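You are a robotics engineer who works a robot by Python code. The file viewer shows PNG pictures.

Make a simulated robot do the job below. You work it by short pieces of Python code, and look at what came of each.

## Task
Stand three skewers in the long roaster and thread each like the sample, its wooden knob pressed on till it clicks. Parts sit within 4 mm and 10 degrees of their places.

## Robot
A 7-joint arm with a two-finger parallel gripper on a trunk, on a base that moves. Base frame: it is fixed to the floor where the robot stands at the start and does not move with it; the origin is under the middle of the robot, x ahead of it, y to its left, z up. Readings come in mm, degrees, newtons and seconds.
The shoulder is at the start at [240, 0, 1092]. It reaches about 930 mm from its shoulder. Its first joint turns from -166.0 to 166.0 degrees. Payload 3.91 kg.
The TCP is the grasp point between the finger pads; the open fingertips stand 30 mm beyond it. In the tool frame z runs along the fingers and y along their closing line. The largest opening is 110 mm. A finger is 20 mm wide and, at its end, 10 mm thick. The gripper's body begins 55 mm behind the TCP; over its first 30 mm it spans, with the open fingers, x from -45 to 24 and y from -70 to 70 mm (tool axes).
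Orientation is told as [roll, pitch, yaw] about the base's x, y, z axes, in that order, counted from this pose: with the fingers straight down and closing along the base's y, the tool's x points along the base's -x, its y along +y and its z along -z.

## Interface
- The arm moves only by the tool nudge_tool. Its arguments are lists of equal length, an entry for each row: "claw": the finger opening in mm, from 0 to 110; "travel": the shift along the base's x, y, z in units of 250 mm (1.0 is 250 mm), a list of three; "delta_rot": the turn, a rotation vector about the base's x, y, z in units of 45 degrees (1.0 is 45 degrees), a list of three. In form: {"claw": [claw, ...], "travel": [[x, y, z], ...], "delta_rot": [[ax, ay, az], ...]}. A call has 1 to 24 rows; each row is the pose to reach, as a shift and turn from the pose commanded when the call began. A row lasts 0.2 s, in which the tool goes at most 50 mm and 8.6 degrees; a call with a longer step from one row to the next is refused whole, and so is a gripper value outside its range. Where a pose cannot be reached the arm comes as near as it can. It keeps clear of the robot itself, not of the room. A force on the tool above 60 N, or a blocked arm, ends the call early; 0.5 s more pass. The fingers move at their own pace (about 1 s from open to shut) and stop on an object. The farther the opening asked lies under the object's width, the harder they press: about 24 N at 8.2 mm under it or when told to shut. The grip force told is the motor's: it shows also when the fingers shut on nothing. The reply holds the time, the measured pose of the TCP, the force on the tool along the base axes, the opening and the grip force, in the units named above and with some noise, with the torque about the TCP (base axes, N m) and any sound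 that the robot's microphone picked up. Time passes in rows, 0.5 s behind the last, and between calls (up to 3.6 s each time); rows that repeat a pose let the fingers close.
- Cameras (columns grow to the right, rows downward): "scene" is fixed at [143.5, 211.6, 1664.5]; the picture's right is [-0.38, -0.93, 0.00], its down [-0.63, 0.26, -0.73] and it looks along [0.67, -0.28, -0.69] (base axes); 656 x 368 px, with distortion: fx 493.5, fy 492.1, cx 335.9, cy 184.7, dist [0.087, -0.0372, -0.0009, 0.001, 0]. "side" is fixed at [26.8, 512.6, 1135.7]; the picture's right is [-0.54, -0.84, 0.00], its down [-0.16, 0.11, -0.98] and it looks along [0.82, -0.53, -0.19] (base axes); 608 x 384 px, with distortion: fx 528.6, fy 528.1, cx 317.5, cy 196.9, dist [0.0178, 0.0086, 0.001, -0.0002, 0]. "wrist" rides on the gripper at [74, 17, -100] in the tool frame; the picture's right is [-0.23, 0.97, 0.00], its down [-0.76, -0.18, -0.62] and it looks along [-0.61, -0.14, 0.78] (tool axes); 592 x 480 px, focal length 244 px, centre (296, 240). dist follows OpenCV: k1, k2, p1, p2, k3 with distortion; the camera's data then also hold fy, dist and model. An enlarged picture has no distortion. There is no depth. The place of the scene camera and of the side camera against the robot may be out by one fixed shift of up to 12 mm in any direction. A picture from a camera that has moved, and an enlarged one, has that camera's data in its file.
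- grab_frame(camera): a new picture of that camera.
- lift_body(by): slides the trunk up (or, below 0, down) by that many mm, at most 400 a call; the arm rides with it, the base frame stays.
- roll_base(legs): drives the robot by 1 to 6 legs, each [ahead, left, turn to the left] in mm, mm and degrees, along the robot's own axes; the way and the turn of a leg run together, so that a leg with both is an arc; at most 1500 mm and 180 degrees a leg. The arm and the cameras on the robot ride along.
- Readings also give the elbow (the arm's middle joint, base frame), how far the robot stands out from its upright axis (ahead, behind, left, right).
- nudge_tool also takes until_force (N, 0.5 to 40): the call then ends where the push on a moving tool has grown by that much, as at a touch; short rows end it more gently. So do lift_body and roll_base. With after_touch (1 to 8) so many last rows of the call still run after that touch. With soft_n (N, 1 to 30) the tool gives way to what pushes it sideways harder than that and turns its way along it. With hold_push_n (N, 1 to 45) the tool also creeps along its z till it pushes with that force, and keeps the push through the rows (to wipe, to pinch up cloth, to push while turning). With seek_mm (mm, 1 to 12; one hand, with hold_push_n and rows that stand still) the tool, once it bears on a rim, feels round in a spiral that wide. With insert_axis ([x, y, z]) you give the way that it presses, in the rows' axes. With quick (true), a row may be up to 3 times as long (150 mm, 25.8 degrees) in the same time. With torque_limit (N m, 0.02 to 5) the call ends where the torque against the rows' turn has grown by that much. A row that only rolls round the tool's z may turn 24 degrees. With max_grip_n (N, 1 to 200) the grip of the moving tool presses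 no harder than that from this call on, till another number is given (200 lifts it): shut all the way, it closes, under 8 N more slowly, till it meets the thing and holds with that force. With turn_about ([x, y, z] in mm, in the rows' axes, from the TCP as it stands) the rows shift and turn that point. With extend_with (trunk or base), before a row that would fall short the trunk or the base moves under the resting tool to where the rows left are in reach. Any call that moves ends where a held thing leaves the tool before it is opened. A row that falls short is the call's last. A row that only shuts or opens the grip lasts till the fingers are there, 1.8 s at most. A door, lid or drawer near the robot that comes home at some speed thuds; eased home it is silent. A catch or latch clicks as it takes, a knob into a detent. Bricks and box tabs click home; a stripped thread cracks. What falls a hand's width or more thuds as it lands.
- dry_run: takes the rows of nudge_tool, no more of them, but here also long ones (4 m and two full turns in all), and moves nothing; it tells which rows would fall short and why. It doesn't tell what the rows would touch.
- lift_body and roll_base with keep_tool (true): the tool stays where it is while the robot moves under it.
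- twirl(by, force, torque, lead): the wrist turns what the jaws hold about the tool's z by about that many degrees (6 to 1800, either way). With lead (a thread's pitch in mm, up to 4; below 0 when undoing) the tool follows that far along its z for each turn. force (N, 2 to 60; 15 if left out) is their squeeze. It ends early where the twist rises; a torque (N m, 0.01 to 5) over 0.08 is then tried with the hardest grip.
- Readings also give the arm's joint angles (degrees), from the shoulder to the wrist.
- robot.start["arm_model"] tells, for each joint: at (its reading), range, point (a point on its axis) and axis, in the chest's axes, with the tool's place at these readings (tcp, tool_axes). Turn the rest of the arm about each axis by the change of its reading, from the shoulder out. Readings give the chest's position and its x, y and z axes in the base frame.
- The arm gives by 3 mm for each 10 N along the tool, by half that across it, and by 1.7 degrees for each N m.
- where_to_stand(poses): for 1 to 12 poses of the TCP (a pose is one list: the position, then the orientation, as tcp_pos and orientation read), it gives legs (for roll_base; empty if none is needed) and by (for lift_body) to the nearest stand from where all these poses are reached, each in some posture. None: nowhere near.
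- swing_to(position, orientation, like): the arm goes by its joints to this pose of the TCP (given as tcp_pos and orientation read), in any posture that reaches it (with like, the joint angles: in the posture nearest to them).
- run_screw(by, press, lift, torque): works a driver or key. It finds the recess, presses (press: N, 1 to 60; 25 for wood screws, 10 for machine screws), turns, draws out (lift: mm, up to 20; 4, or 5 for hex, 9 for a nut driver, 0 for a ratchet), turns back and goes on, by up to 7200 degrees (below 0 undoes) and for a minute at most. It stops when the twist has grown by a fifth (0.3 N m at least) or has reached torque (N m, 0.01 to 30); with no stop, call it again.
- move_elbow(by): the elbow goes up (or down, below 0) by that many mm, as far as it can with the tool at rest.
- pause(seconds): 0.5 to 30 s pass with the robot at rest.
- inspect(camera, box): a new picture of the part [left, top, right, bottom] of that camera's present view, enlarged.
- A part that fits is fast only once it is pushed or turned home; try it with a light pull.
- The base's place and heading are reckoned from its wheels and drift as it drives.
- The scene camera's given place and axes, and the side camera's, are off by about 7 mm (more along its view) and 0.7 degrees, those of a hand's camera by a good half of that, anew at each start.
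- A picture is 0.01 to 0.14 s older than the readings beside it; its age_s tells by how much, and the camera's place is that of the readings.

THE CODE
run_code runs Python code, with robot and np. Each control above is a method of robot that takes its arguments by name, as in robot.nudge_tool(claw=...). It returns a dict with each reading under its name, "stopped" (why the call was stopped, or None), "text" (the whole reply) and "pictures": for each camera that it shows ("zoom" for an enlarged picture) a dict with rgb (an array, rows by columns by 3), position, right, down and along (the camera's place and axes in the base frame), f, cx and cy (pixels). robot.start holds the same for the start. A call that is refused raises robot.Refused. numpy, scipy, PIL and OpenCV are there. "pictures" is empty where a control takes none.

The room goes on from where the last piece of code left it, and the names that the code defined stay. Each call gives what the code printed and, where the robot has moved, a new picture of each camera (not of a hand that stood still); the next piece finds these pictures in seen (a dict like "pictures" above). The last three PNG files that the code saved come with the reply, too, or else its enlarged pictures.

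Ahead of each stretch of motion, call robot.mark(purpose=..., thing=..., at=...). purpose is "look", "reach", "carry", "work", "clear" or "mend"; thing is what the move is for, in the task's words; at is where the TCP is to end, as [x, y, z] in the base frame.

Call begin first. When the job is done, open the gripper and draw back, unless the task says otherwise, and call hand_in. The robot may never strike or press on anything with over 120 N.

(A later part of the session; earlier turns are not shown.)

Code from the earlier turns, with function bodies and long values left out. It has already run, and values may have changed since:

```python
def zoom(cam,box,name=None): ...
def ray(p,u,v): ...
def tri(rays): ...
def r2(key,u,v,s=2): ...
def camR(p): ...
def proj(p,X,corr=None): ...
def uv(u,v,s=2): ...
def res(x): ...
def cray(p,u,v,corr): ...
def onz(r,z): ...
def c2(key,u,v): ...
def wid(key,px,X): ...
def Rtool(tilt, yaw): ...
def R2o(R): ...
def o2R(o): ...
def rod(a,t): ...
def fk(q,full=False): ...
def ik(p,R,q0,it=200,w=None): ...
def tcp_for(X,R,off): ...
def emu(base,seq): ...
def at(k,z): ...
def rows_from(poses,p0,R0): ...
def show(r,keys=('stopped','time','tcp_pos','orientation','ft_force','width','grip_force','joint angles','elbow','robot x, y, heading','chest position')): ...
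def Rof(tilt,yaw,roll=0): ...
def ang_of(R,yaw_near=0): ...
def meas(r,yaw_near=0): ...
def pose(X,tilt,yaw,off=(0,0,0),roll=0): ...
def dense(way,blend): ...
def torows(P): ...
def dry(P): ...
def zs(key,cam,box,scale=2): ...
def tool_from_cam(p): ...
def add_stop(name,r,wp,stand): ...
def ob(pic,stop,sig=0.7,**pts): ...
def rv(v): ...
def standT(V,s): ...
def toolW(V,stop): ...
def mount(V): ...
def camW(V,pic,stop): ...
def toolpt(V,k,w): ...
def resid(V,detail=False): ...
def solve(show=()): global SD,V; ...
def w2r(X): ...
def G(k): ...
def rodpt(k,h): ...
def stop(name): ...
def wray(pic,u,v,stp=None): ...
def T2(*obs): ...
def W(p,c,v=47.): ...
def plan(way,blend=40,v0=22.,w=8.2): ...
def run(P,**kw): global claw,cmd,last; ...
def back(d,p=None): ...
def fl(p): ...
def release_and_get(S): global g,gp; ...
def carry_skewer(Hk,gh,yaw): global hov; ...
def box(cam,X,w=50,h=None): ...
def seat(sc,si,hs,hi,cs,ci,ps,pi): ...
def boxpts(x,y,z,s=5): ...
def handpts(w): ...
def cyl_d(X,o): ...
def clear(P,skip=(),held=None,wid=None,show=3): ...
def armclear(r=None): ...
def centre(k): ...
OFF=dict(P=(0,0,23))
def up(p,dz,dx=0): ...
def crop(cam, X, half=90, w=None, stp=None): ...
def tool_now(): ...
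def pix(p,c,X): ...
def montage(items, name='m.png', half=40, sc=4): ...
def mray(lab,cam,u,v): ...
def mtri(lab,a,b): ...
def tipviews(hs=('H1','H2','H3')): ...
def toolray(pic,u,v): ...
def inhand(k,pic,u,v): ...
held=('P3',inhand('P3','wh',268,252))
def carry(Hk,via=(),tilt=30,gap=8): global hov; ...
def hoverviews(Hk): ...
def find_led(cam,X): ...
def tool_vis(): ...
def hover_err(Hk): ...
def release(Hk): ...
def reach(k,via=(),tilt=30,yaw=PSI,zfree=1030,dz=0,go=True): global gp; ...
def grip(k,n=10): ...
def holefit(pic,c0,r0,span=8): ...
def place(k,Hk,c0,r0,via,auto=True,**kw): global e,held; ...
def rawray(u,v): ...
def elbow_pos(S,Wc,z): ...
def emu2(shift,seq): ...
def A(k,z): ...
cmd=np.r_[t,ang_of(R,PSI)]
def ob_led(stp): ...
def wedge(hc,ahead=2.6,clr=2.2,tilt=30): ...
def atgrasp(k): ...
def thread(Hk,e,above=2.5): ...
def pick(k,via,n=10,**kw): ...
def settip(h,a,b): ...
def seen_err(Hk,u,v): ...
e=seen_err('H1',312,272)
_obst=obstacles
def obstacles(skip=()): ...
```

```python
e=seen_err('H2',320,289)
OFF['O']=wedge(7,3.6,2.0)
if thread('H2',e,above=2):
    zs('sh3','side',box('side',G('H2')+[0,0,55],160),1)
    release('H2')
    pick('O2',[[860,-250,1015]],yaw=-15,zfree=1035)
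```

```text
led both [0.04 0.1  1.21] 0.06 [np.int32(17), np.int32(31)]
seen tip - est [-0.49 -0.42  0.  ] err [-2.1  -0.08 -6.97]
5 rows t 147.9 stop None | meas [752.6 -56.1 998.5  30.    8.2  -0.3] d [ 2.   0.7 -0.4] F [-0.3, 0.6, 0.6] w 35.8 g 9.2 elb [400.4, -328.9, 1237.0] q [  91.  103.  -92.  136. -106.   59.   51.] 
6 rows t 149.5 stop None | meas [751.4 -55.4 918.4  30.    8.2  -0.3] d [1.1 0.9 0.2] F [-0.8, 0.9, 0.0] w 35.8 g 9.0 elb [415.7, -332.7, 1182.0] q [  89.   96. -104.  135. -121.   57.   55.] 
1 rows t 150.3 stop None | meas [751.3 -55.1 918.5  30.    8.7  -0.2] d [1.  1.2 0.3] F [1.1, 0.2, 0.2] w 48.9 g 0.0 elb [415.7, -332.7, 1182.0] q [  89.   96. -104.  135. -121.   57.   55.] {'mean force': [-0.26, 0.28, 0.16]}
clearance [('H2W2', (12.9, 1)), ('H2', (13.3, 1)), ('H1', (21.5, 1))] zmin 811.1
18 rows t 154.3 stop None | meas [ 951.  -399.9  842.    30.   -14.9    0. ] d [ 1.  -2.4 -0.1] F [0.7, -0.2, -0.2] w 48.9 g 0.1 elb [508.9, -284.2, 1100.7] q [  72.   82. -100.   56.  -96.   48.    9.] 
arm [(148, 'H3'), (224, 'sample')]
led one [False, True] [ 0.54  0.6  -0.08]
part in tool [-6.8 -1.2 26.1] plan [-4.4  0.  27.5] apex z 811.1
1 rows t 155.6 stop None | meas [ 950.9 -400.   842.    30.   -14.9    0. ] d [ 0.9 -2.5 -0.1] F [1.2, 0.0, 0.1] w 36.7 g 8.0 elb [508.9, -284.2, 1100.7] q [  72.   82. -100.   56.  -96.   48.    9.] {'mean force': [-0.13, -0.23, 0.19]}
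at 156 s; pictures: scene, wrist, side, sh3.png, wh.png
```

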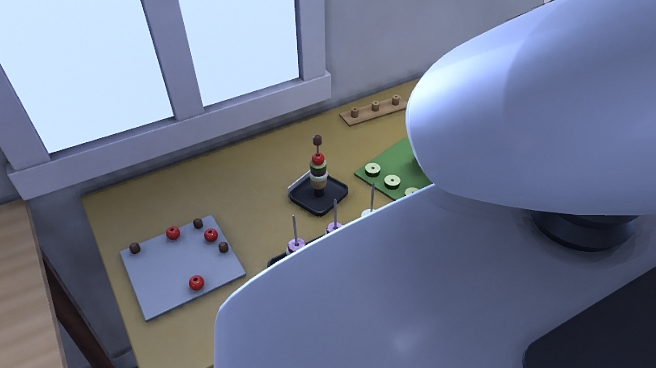

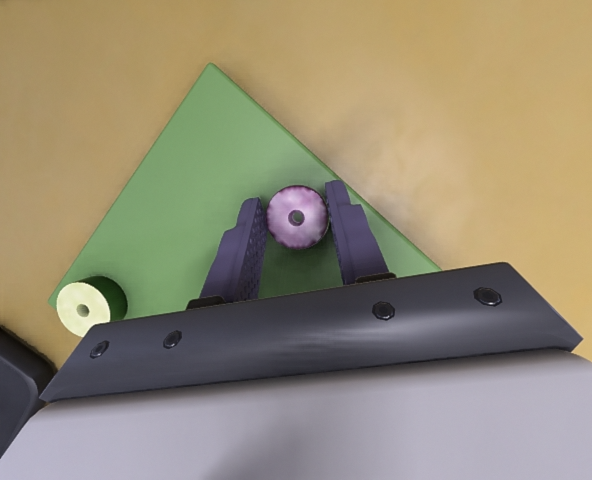

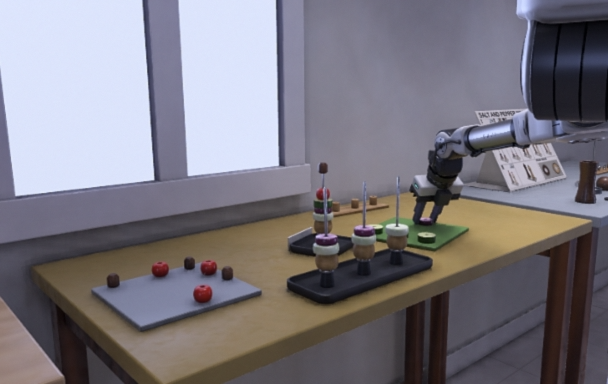

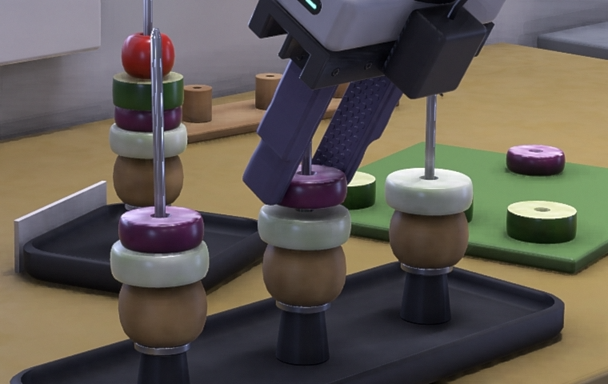

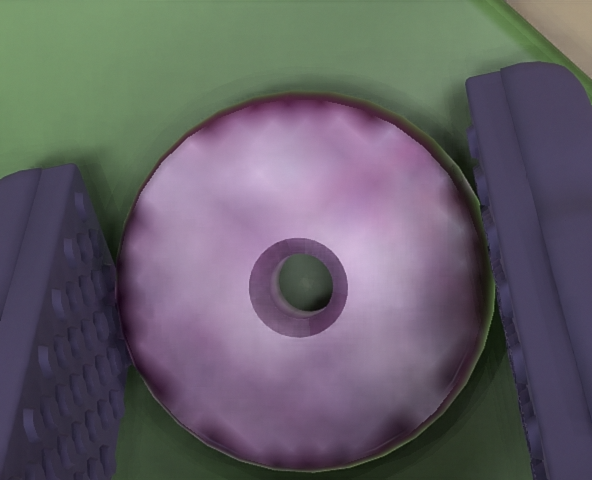

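```python
cmd[0]+=1.0
tipviews()
ok=place('O2','H3',(298,287),49,[[835,-240,1020]],auto=False)
```

```text
shift [-0.8 -1.9  0. ]
hole [297.9 287.2  49.6] held [-6.7 -0.  26.2]
clearance [('H3', (8.0, 12)), ('H2', (56.3, 12)), ('C2', (65.5, 1))] zmin 814.8
12 rows t 158.4 stop None | meas [ 767.5 -145.1 1021.6   30.     8.8   -0.2] d [0.8 0.  2.5] F [0.6, -0.1, -0.8] w 36.7 g 8.5 elb [352.9, -334.5, 1231.0] q [ 99. 102. -89. 127. -95.  57.  31.] 
arm [(184, 'H3'), (199, 'H2')]
hole now [297.8 286.8  49.5]
led both [-0.22 -0.57 -0.47] 0.19 [np.int32(19), np.int32(33)]
tip - hole [ -0.72   0.9  -10.12] | tool-cmd [ 0.7  -0.85  2.12] | tip px [313. 279.] side px of centre [306. 187.] tip [304. 243.]
HOLD
at 158 s; pictures: scene, wrist, side, m.png, wh2.png, sh2.png
```

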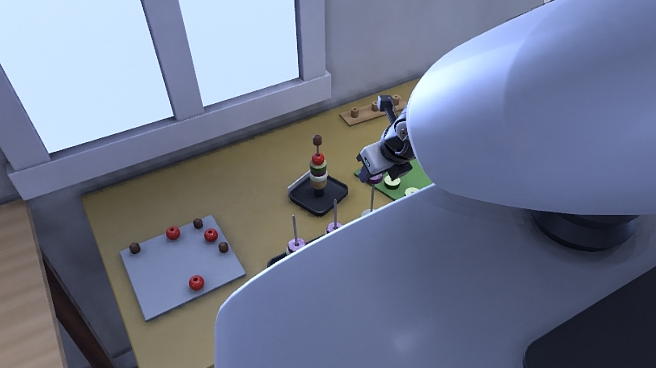

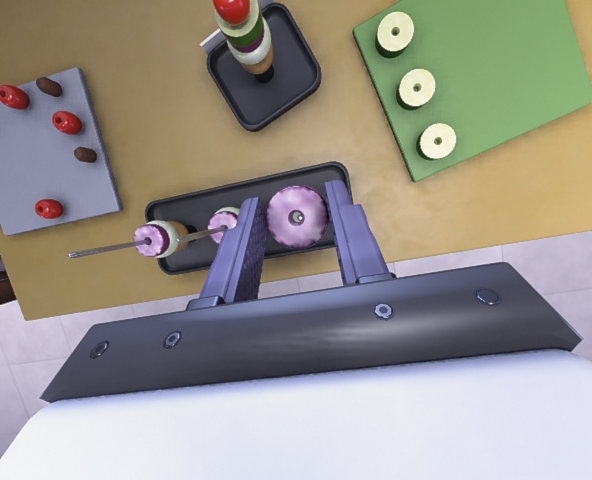

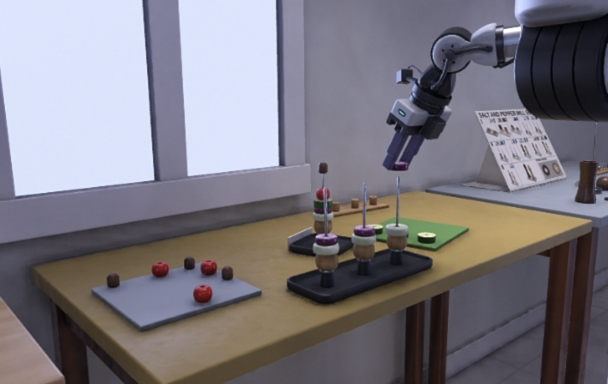

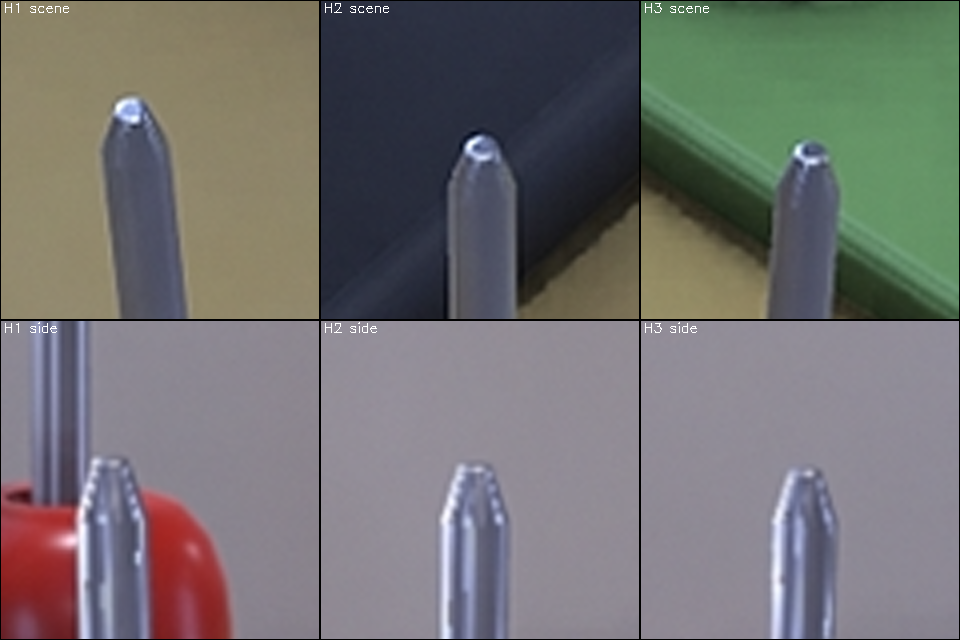

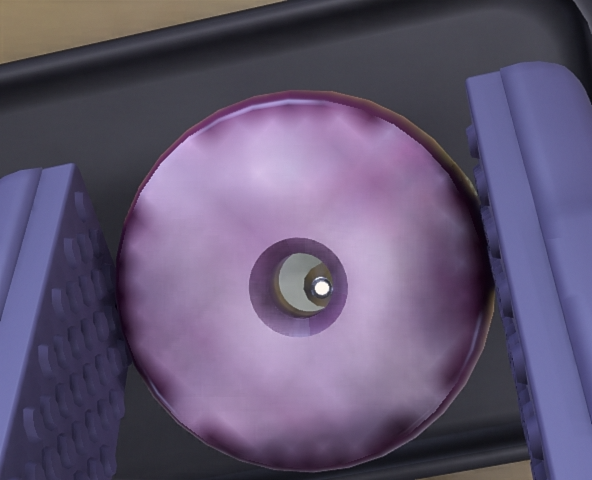

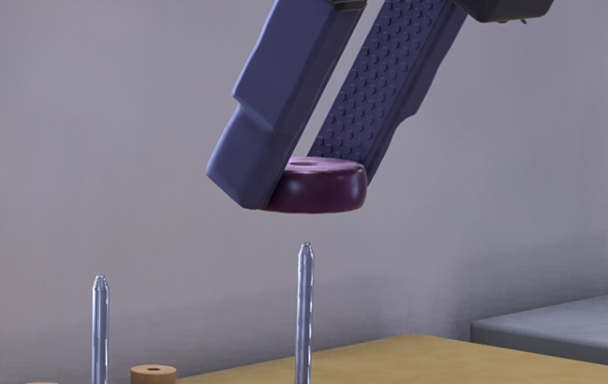

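```python
settip('H1',(129,110),(109,463));settip('H2',(480,147),(474,467));settip('H3',(809,152),(805,471))
e=seen_err('H3',321,288)
OFF['C']=wedge(8,3.6,2.0)
if thread('H3',e,above=2):
    zs('sh3','side',box('side',G('H2')+[0,0,55],160),1)
    release('H3')
    pick('C3',[[820,-250,1010]]);tipviews()
```

```text
H1 [752.   34.5 977.7] [  5.2   0.6 144.5] 0.06
H2 [760.8 -55.1 977.9] [  0.8  -0.  144.8] 0.02
H3 [ 773.2 -144.4  978. ] [ -0.1  -0.3 144.8] 0.05
led both [-0.22 -0.57 -0.47] 0.19 [np.int32(19), np.int32(33)]
seen tip - est [-0.38 -0.43  0.  ] err [ -1.75   0.08 -10.14]
5 rows t 159.8 stop None | meas [ 765.2 -145.4  996.3   30.     8.7   -0.3] d [ 0.3 -0.4  0.4] F [0.9, -0.7, -0.1] w 36.7 g 8.0 elb [349.2, -336.1, 1219.8] q [ 99. 100. -92. 128. -99.  56.  32.] 
6 rows t 161.3 stop None | meas [ 767.1 -146.3  916.9   30.1    8.7   -0.3] d [ 2.  -1.6  1.7] F [0.6, 0.6, -1.3] w 36.7 g 8.1 elb [361.5, -339.0, 1173.0] q [  97.   94. -102.  126. -112.   52.   35.] 
1 rows t 162.1 stop None | meas [ 766.6 -146.2  916.9   30.1    8.7   -0.3] d [ 1.5 -1.5  1.7] F [0.8, -0.9, 1.4] w 48.8 g 0.1 elb [361.5, -339.0, 1173.0] q [  97.   94. -102.  126. -112.   52.   35.] {'mean force': [0.11, -0.15, -0.06]}
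clearance [('H3W3', (9.6, 1)), ('H3', (10.4, 1)), ('H2', (19.3, 1))] zmin 811.2
14 rows t 165.3 stop None | meas [ 835.8 -296.5  841.6   30.1    8.5   -0.2] d [-0.7  0.3 -0.6] F [-0.3, 0.4, 0.7] w 51.7 g 0.0 elb [385.2, -332.4, 1109.1] q [  94.   83. -104.   94.  -99.   47.    1.] 
arm [(110, 'H3'), (194, 'H2')]
led both [ 0.04 -0.18  0.48] 0.05 [np.int32(15), np.int32(24)]
part in tool [-3.7  0.4 26.4] plan [-3.9  0.  26.6] apex z 810.9
1 rows t 166.8 stop None | meas [ 837.  -295.5  843.    30.1    8.5   -0.2] d [0.5 1.3 0.8] F [0.2, -0.1, 0.4] w 38.2 g 8.8 elb [385.2, -332.4, 1109.1] q [  94.   83. -104.   94.  -99.   47.    1.] {'mean force': [0.03, 0.12, -0.18]}
at 167 s; pictures: scene, wrist, side, sh3.png, wh.png, m.png
```

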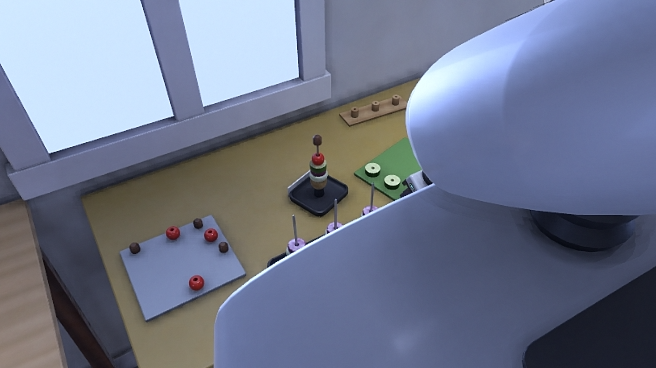

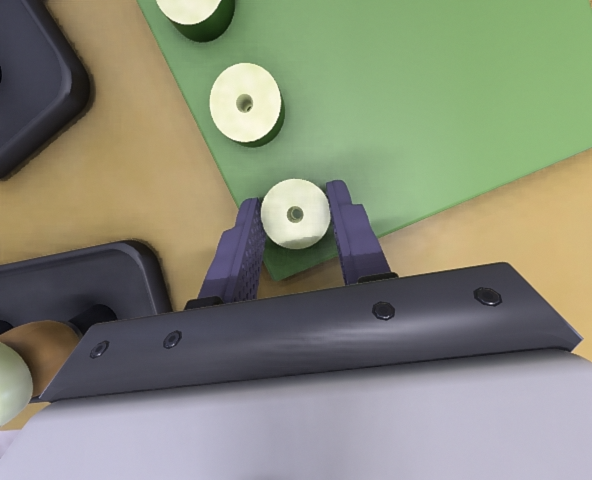

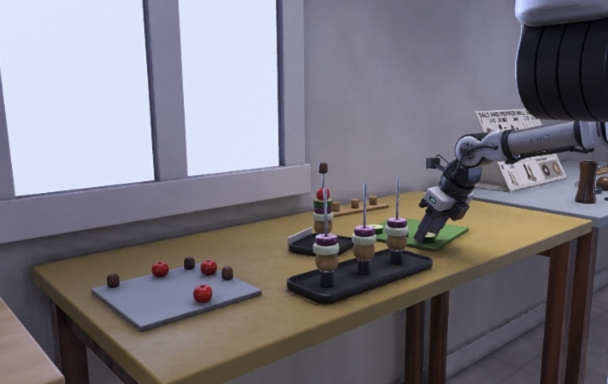

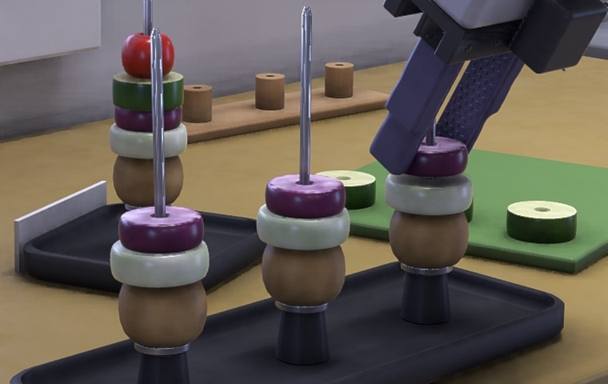

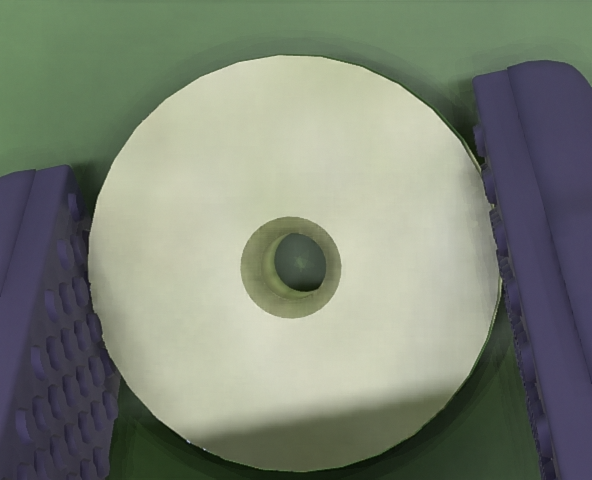

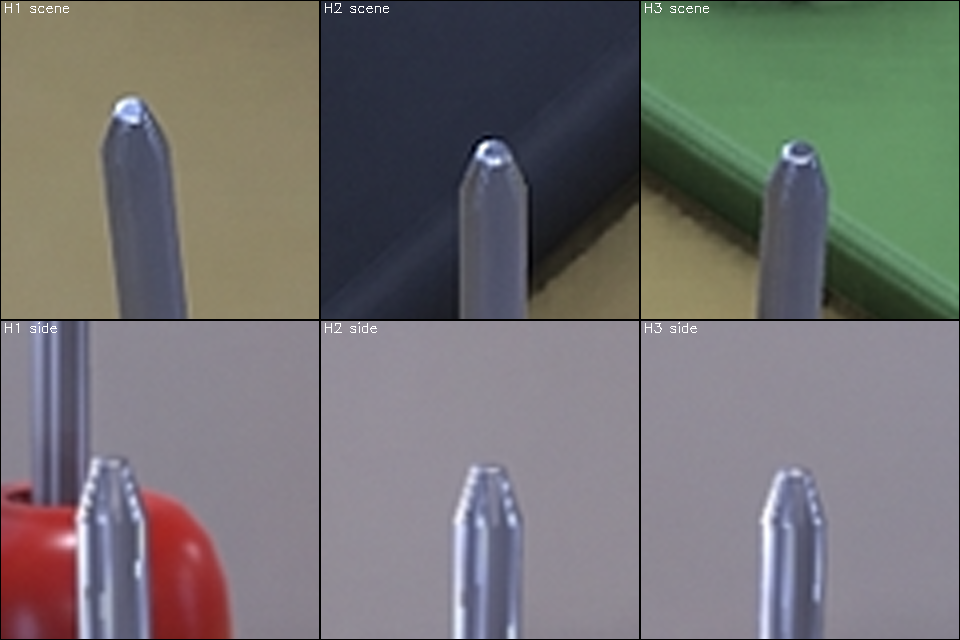

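```python
settip('H2',(492,152),(487,468));settip('H3',(798,152),(793,470))
ok=place('C3','H3',(291,267),50,[[815,-240,1015]],auto=False)
```

```text
H2 [760.  -55.7 977.9] [  0.   -0.7 144.7] 0.05
H3 [ 773.5 -143.5  978.1] [  0.2   0.6 144.9] 0.12
shift [-0.2  0.8  0. ]
hole [290.4 267.1  50.6] held [-4.6 -0.2 26.7]
clearance [('H3', (8.1, 10)), ('C2', (26.4, 1)), ('H2', (55.0, 10))] zmin 814.2
10 rows t 169.2 stop None | meas [ 764.7 -143.4 1020.1   30.1    8.5   -0.2] d [0.4 1.7 0.6] F [1.2, 0.4, -0.6] w 38.2 g 8.8 elb [347.3, -332.5, 1234.6] q [100. 102. -89. 127. -95.  57.  31.] 
arm [(183, 'H3'), (197, 'H2')]
hole now [290.3 266.7  50.5]
led both [ 0.07 -0.72 -0.83] 0.19 [np.int32(20), np.int32(31)]
tip - hole [-0.56  0.29 -7.82] | tool-cmd [ 0.51 -0.24 -0.19] | tip px [312. 261.] side px of centre [304. 191.] tip [303. 243.]
HOLD
at 169 s; pictures: scene, wrist, side, wh2.png, sh2.png
```

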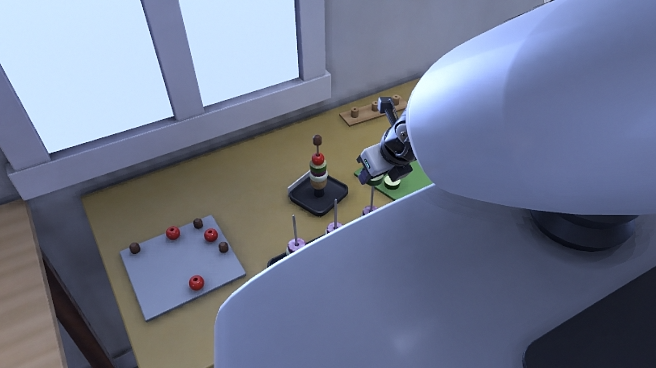

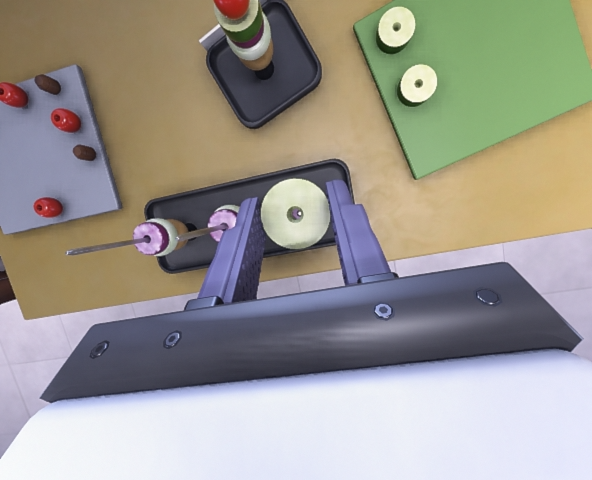

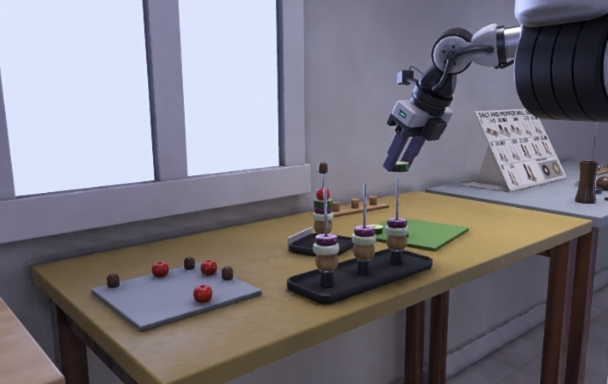

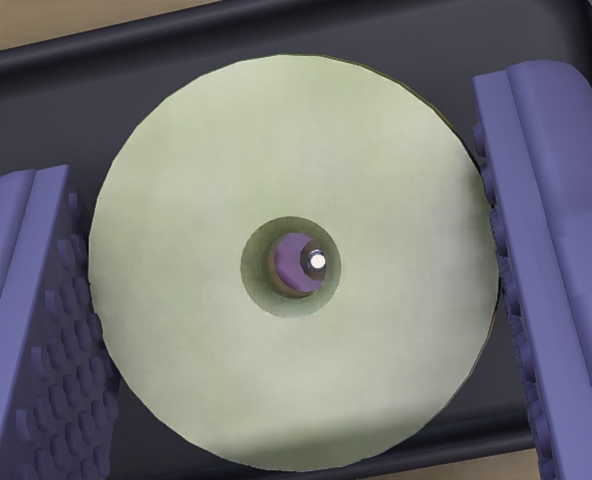

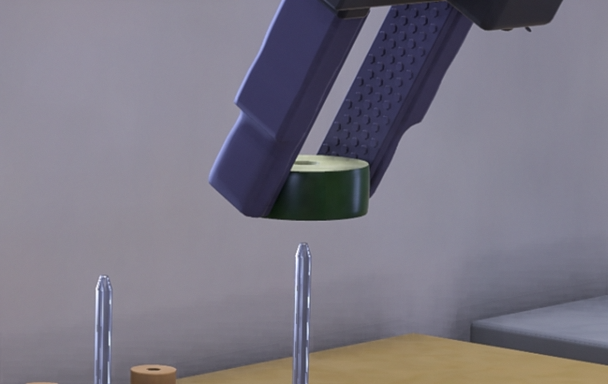

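```python
e=seen_err('H3',318,261)
if thread('H3',e,above=2):
    zs('sh3','side',box('side',G('H2')+[0,0,65],170),1)
    release('H3')
    pick('C2',[[845,-230,1010]],zfree=1025)
```

```text
led both [ 0.07 -0.72 -0.83] 0.19 [np.int32(20), np.int32(31)]
seen tip - est [-0.06 -0.63  0.  ] err [-0.62 -0.34 -7.82]
5 rows t 170.6 stop None | meas [ 763.6 -146.2  998.6   30.1    8.5   -0.1] d [-0.1 -0.8 -0.1] F [0.4, -0.5, 0.2] w 38.2 g 8.7 elb [349.2, -334.5, 1221.4] q [100. 101. -92. 128. -98.  55.  32.] 
5 rows t 172.0 stop None | meas [ 763.8 -146.9  933.1   30.1    8.5   -0.1] d [ 0.3 -0.9  1.3] F [0.9, -0.5, -0.1] w 38.2 g 9.0 elb [355.5, -338.5, 1184.9] q [  98.   96. -101.  127. -109.   52.   35.] 
1 rows t 172.8 stop None | meas [ 763.6 -147.   933.1   30.     8.4   -0.1] d [ 0.1 -1.   1.3] F [0.0, -0.9, 1.3] w 52.0 g 0.0 elb [355.5, -338.5, 1184.9] q [  98.   96. -101.  127. -109.   52.   35.] {'mean force': [0.24, -0.14, -0.03]}
clearance [('H3O2', (13.7, 1)), ('H3', (19.1, 3)), ('H3W3', (26.8, 1))] zmin 811.1
13 rows t 175.8 stop None | meas [ 897.3 -273.3  842.    30.     8.4   -0.1] d [ 0.5 -1.2 -0.1] F [0.8, 0.2, 0.3] w 52.0 g 0.0 elb [446.1, -319.4, 1109.3] q [  83.   84. -103.   86.  -97.   46.    3.] 
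arm [(85, 'H3'), (173, 'H2')]
led both [-0.85  0.08  0.98] 0.03 [np.int32(9), np.int32(16)]
part in tool [-4.2 -0.7 27.1] plan [-3.9  0.  26.6] apex z 811.7
1 rows t 177.0 stop None | meas [ 897.3 -273.4  841.9   30.     8.5   -0.1] d [ 0.5 -1.3 -0.2] F [-0.3, -0.1, -0.4] w 38.3 g 9.2 elb [445.8, -319.0, 1110.2] q [  83.   84. -103.   86.  -97.   46.    3.] {'mean force': [-0.05, 0.08, -0.14]}
at 177 s; pictures: scene, wrist, side, sh3.png, wh.png
```

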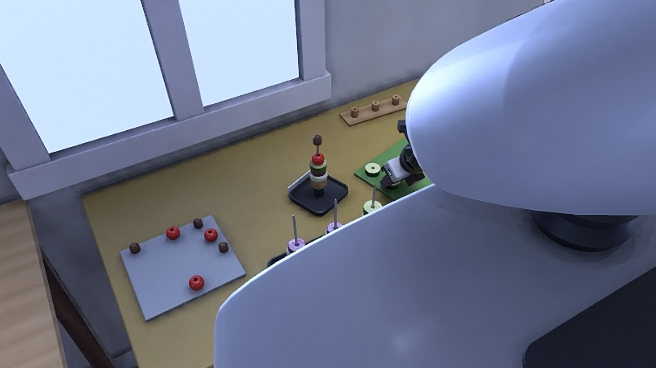

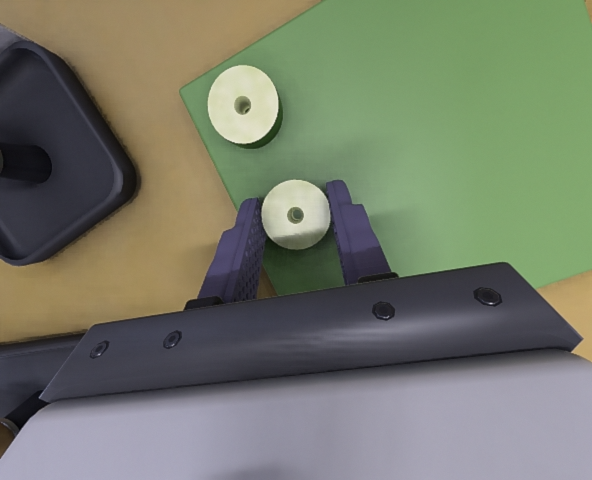

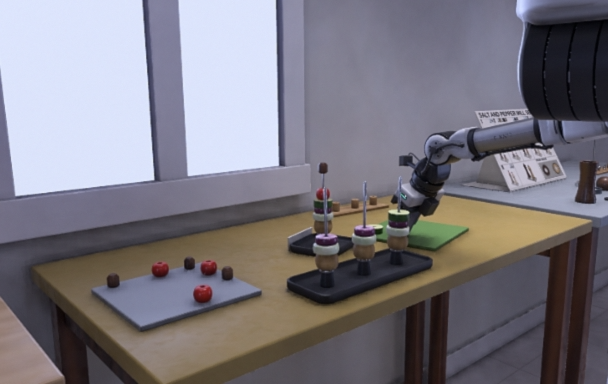

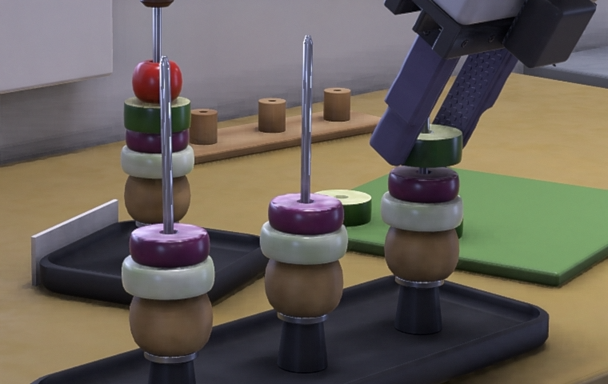

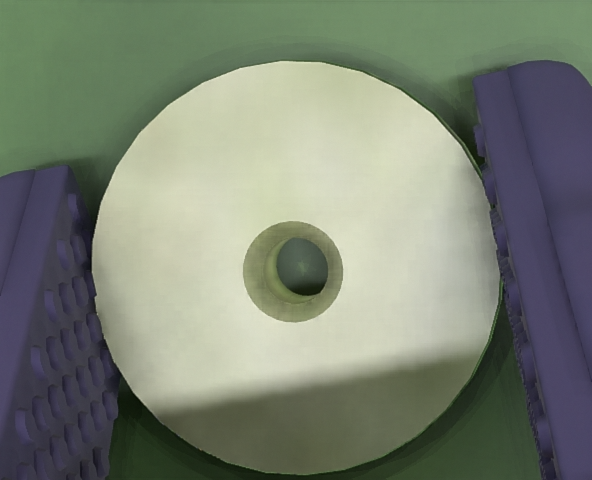

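```python
ok=place('C2','H2',(293,271),50,[[840,-190,1020]],auto=False)
```

```text
shift [ 0.1 -1.   0. ]
hole [292.5 271.3  50.3] held [-4.5  0.1 25.7]
clearance [('H2', (7.9, 12)), ('C1', (26.7, 1)), ('H3', (33.0, 9))] zmin 815.2
12 rows t 179.8 stop None | meas [ 748.8  -56.4 1017.4   30.     8.4   -0.1] d [-2.3  0.6 -0.9] F [0.5, -0.9, -0.5] w 38.0 g 9.2 elb [390.7, -323.4, 1255.2] q [  92.  106.  -89.  136. -102.   58.   50.] 
arm [(183, 'H2'), (198, 'H1')]
hole now [292.2 270.7  50.1]
led both [ 0.48 -0.08  1.22] 0.08 [np.int32(13), np.int32(35)]
tip - hole [ 1.83 -0.13 -8.19] | tool-cmd [-1.86  0.2   0.18] | tip px [317. 242.] side px of centre [309. 191.] tip [305. 245.]
HOLD
at 180 s; pictures: scene, wrist, side, wh2.png, sh2.png
```

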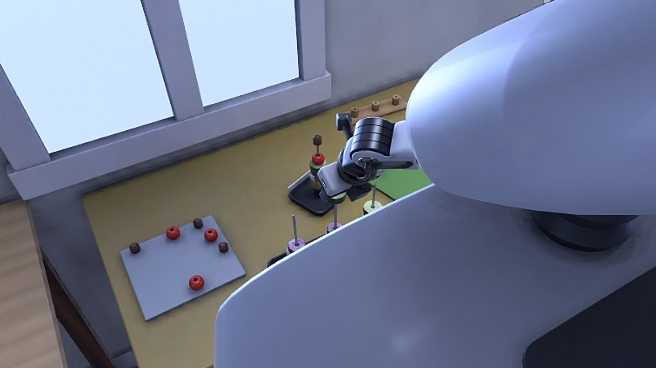

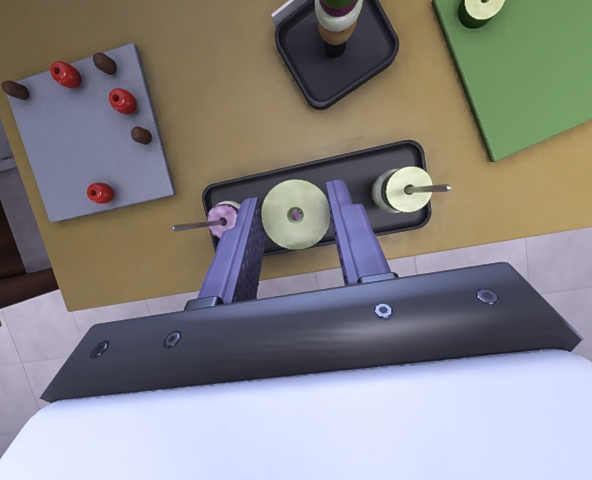

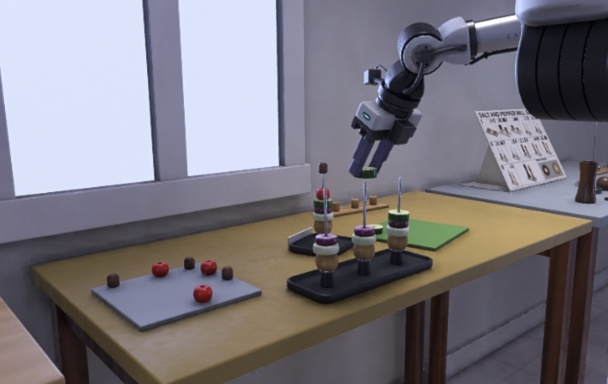

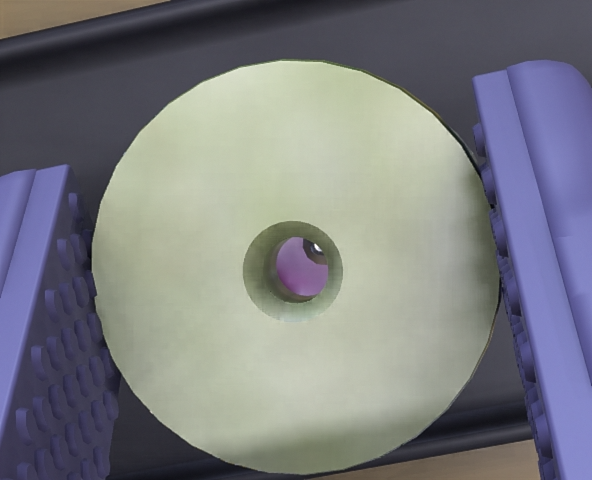

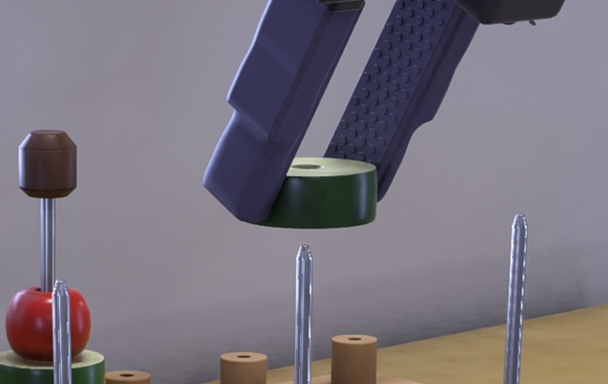

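```python
e=seen_err('H2',320,244);e[:2]*=0.75
if thread('H2',e,above=2):
    zs('sh3','side',box('side',G('H2')+[0,0,65],170),1)
    release('H2')
    pick('C1',[[870,-200,1020]],zfree=1030,yaw=0);tipviews()
```

```text
led both [ 0.55 -0.11  1.22] 0.06 [np.int32(14), np.int32(35)]
seen tip - est [-0.16 -0.33  0.  ] err [ 1.61 -0.43 -8.19]
5 rows t 181.4 stop None | meas [751.6 -57.2 996.8  30.    8.5  -0.1] d [-0.7  0.1 -0.4] F [0.1, 0.1, -0.1] w 38.0 g 8.7 elb [400.8, -324.2, 1239.9] q [  91.  104.  -92.  136. -105.   58.   51.] 
5 rows t 182.9 stop None | meas [751.7 -56.9 931.4  30.1   8.6  -0.1] d [-0.6 -0.2  1. ] F [-0.7, 0.0, -0.3] w 38.0 g 9.3 elb [414.2, -328.5, 1198.3] q [  89.   98. -102.  135. -118.   56.   55.] 
1 rows t 183.4 stop None | meas [751.7 -56.7 931.4  30.1   8.6  -0.1] d [-0.6 -0.   1. ] F [0.3, 0.1, 0.3] w 52.1 g 0.0 elb [414.2, -328.5, 1198.3] q [  89.   98. -102.  135. -118.   56.   55.] {'mean force': [0.06, 0.38, -0.08]}
clearance [('H2O1', (12.4, 1)), ('H2', (19.3, 3)), ('H2W2', (25.5, 1))] zmin 811.0
15 rows t 186.9 stop None | meas [ 955.4 -246.7  842.4   30.1   -0.3   -0.3] d [-1.5 -0.8  0.4] F [-0.2, 0.8, 0.3] w 52.1 g 0.1 elb [507.9, -294.6, 1116.4] q [  73.   85. -105.   78. -101.   46.   18.] 
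arm [(59, 'H3'), (89, 'H3C3')]
led both [0.06 0.22 0.17] 0.14 [np.int32(9), np.int32(13)]
part in tool [-2.8 -1.3 27.4] plan [-3.9  0.  26.6] apex z 811.2
1 rows t 188.3 stop None | meas [ 955.3 -246.6  842.5   30.1   -0.3   -0.3] d [-1.6 -0.7  0.5] F [0.8, -0.9, 0.1] w 36.6 g 9.1 elb [507.4, -291.2, 1115.0] q [  73.   85. -105.   78. -101.   46.   18.] {'mean force': [-0.25, 0.05, 0.16]}
at 188 s; pictures: scene, wrist, side, sh3.png, wh.png, m.png
```

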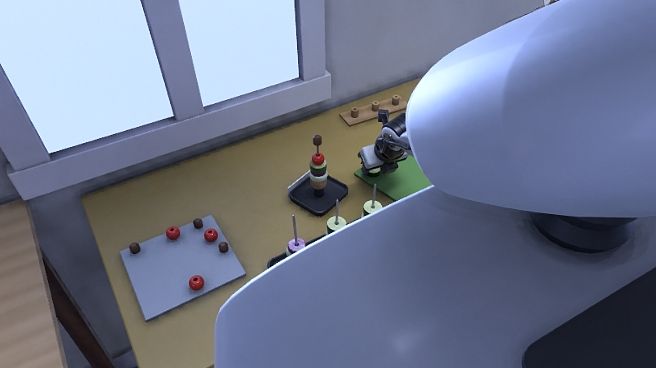

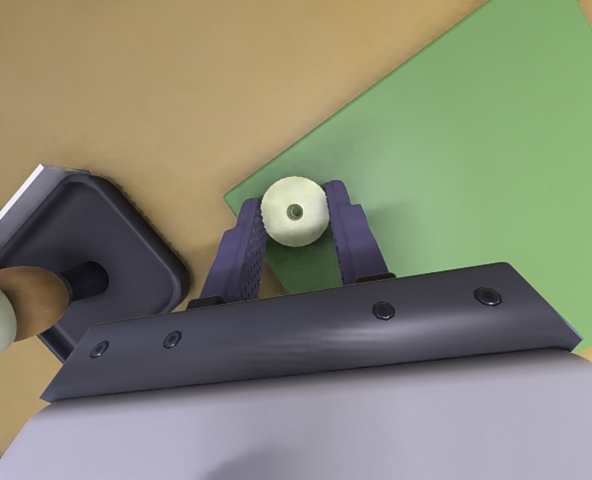

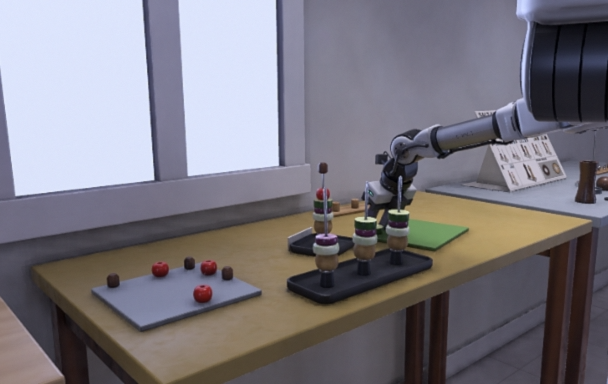

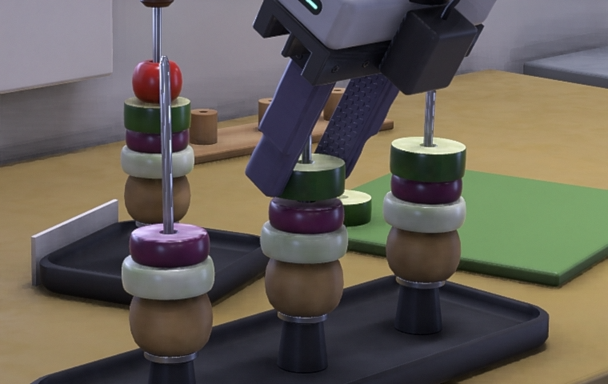

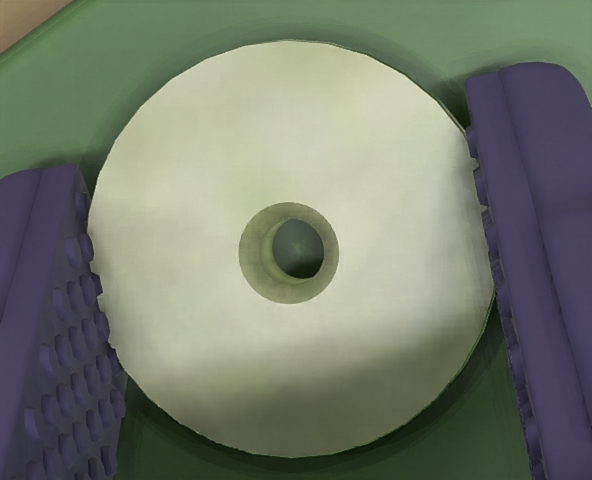

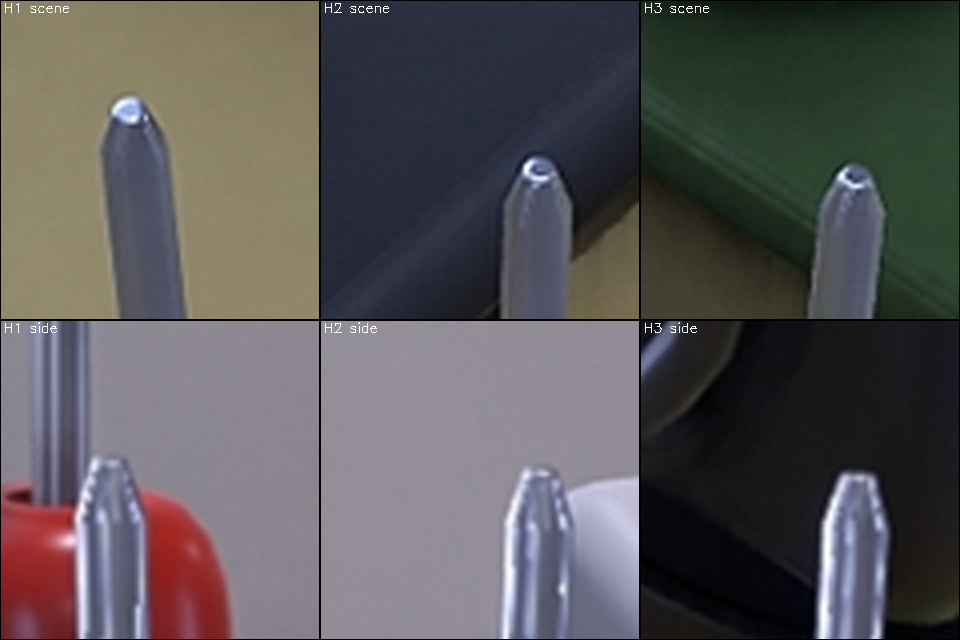

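```python
settip('H1',(127,110),(108,463));settip('H2',(537,170),(539,471));settip('H3',(853,176),(857,476))
ok=place('C1','H1',(289,253),50,[[880,-190,1022]],auto=False)
```

```text
H1 [752.   34.6 977.7] [  5.2   0.8 144.6] 0.02
H2 [757.  -58.1 977.9] [ -3.   -3.  144.7] 0.04
H3 [ 769.6 -146.4  977.9] [ -3.8  -2.3 144.7] 0.03
shift [-0.7 -1.3  0. ]
hole [288.3 252.7  50.6] held [-3.2 -0.  27.1]
clearance [('H1', (7.7, 14)), ('H2', (33.8, 11)), ('sampleTray', (39.1, 1))] zmin 814.9
14 rows t 191.5 stop None | meas [ 740.5   34.8 1018.5   30.2    8.7   -0.3] d [-0.9  1.9 -0.3] F [0.3, 0.8, -0.2] w 36.3 g 8.9 elb [470.1, -296.2, 1257.5] q [  79.  106.  -88.  140. -106.   66.   68.] 
arm [(182, 'H1'), (197, 'H2')]
hole now [288.2 252.3  50.5]
led both [-0.13 -1.03  0.47] 0.15 [np.int32(14), np.int32(36)]
tip - hole [ 0.81  0.44 -9.12] | tool-cmd [-0.89 -0.34  1.1 ] | tip px [309. 236.] side px of centre [312. 188.] tip [309. 250.]
HOLD
at 192 s; pictures: scene, wrist, side, wh2.png, sh2.png
```

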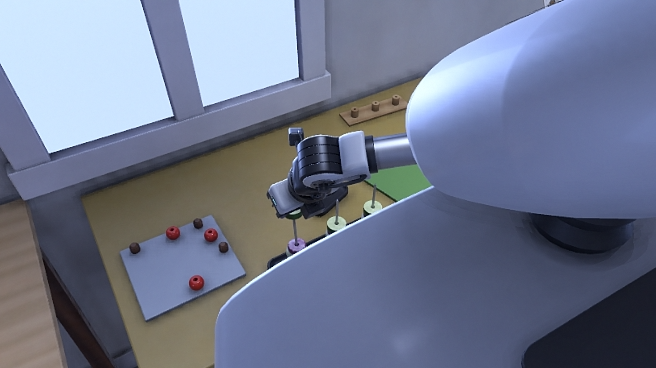

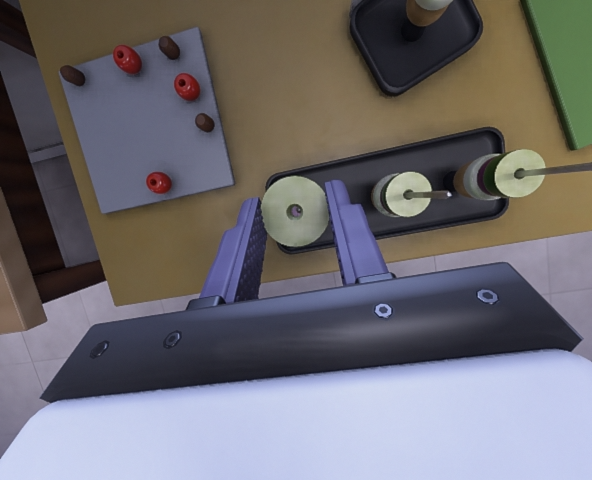

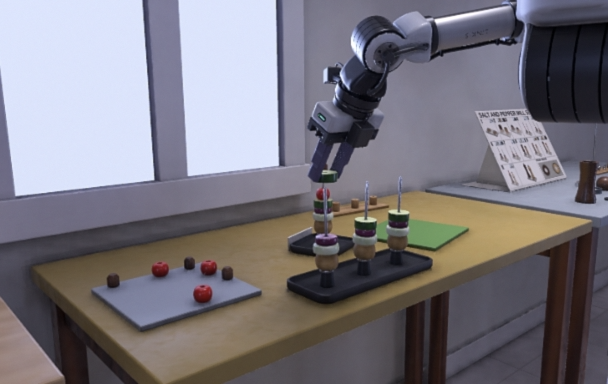

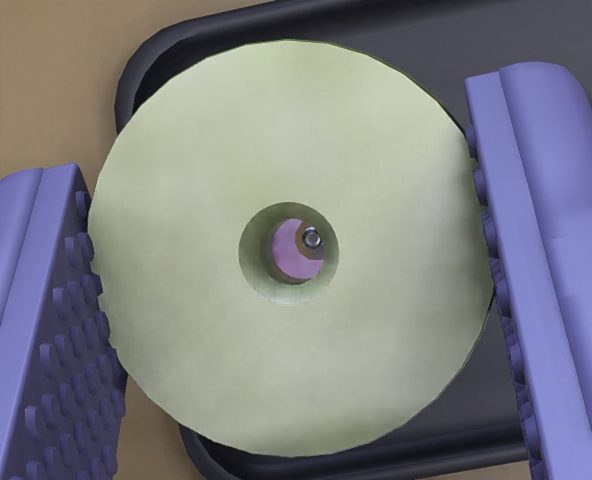

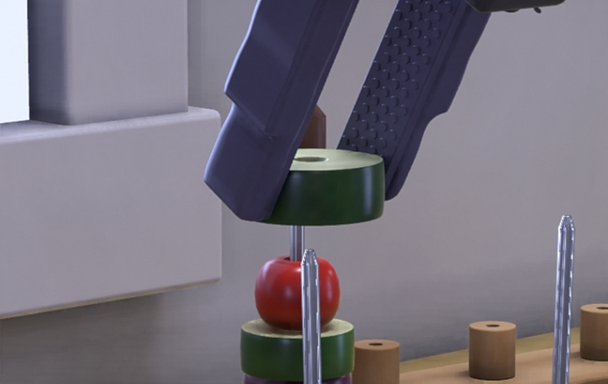

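```python
e=seen_err('H1',312,238)
OFF['T']=(-1.5,0,24)
if thread('H1',e,above=2):
    zs('sh3','side',box('side',G('H2')+[0,0,65],170),1)
    release('H1')
    pick('T1',[[770,150,1005]],zfree=1025,n=8)
```

```text
led both [-0.13 -1.03  0.47] 0.15 [np.int32(14), np.int32(36)]
seen tip - est [-0.24 -0.28  0.  ] err [ 0.57  0.16 -9.12]
5 rows t 192.9 stop None | meas [742.1  32.4 995.8  30.2   8.7  -0.2] d [ 0.1 -0.7 -0.8] F [0.0, 0.0, -0.4] w 36.3 g 9.0 elb [477.8, -300.3, 1242.7] q [  78.  104.  -92.  140. -110.   65.   69.] 
5 rows t 194.3 stop None | meas [736.1  31.9 929.2  30.2   8.7  -0.2] d [-0.7 -0.4 -0.9] F [0.4, 0.2, 0.5] w 36.3 g 9.2 elb [493.0, -300.5, 1204.2] q [  76.   98. -103.  140. -125.   64.   74.] 
1 rows t 195.1 stop None | meas [736.1  32.  929.4  30.2   8.6  -0.3] d [-0.7 -0.3 -0.7] F [0.6, 0.1, -0.7] w 52.6 g 0.0 elb [493.0, -300.5, 1204.2] q [  76.   98. -103.  140. -125.   64.   74.] {'mean force': [-0.06, 0.06, -0.07]}
clearance [('H1O3', (11.9, 1)), ('H1', (19.3, 4)), ('H1W1', (24.6, 1))] zmin 812.2
14 rows t 198.3 stop None | meas [780.6 235.5 842.5  30.1   8.6  -0.1] d [-0.7 -1.1 -0.6] F [0.0, -0.5, 0.1] w 41.6 g 0.1 elb [664.8, -113.6, 1159.8] q [  34.   93. -113.  119. -131.   69.   97.] 
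arm [(71, 'H1'), (108, 'H2')]
led one [False, True] [0.28 0.64 0.27]
part in tool [-1.4 -0.  24.7] plan [-1.5  0.  24. ] apex z 812.7
1 rows t 199.9 stop None | meas [780.8 235.2 842.4  30.1   8.5  -0.1] d [-0.5 -1.4 -0.7] F [0.9, 0.0, 0.1] w 28.2 g 6.8 elb [664.8, -113.6, 1159.8] q [  34.   93. -113.  119. -131.   69.   97.] {'mean force': [0.04, -0.05, 0.03]}
at 200 s; pictures: scene, wrist, side, sh3.png, wh.png
```

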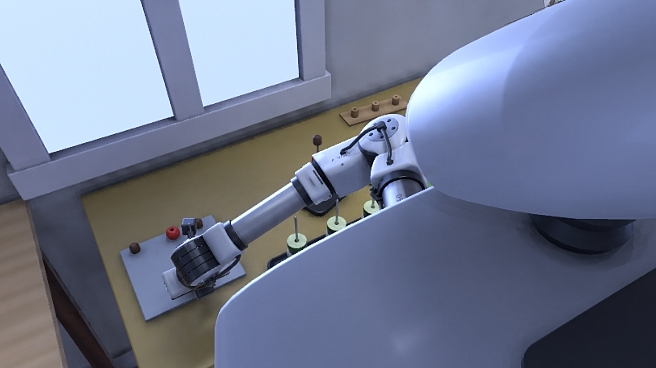

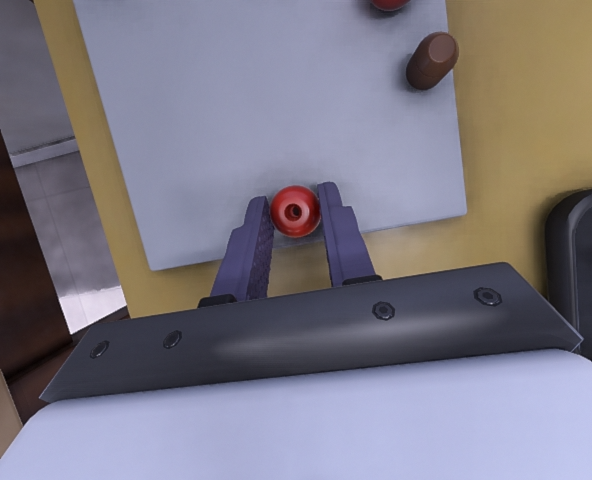

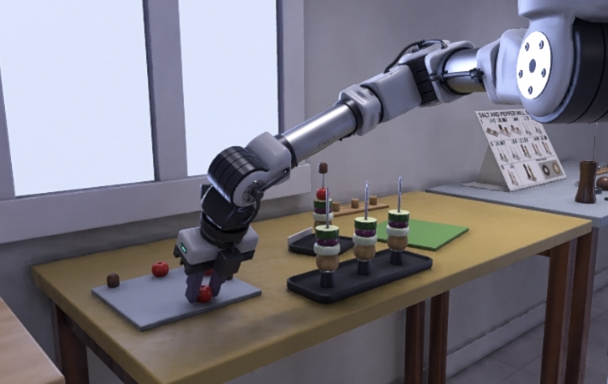

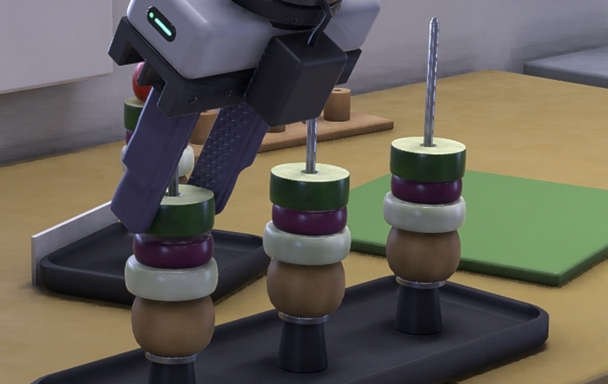

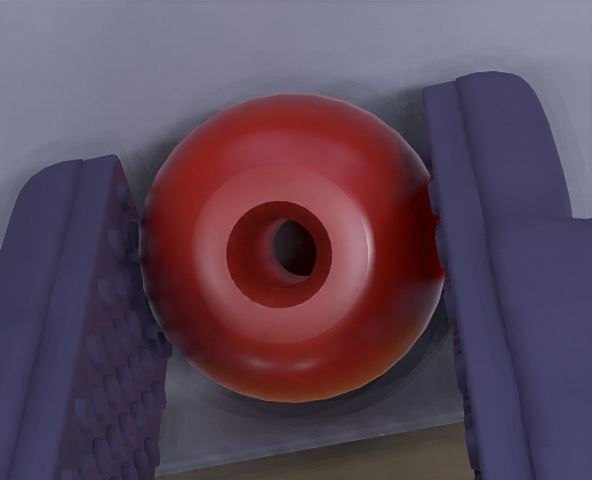

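```python
tipviews()
ok=place('T1','H3',(279,254),53,[[775,130,1025]],auto=False)
```

```text
shift [-0.3 -1.   0. ]
hole [278.7 254.1  53.1] held [-1.4  0.1 24.3]
clearance [('H3', (7.9, 15)), ('H2', (31.2, 12)), ('H1', (33.5, 9))] zmin 814.6
15 rows t 203.5 stop None | meas [ 760.2 -147.  1021.1   30.1    8.6   -0.1] d [1.5 1.  0.9] F [1.0, 0.1, -0.2] w 28.1 g 6.9 elb [341.3, -337.6, 1201.4] q [101.  97. -86. 128. -96.  62.  30.] 
arm [(186, 'H3'), (202, 'H2')]
hole now [278.7 253.7  53.1]
led both [ 0.27 -1.4   0.09] 0.18 [np.int32(20), np.int32(31)]
tip - hole [-0.95  1.17 -9.01] | tool-cmd [ 0.91 -1.18  0.99] | tip px [306. 249.] side px of centre [310. 174.] tip [307. 244.]
HOLD
at 204 s; pictures: scene, wrist, side, m.png, wh2.png, sh2.png
```

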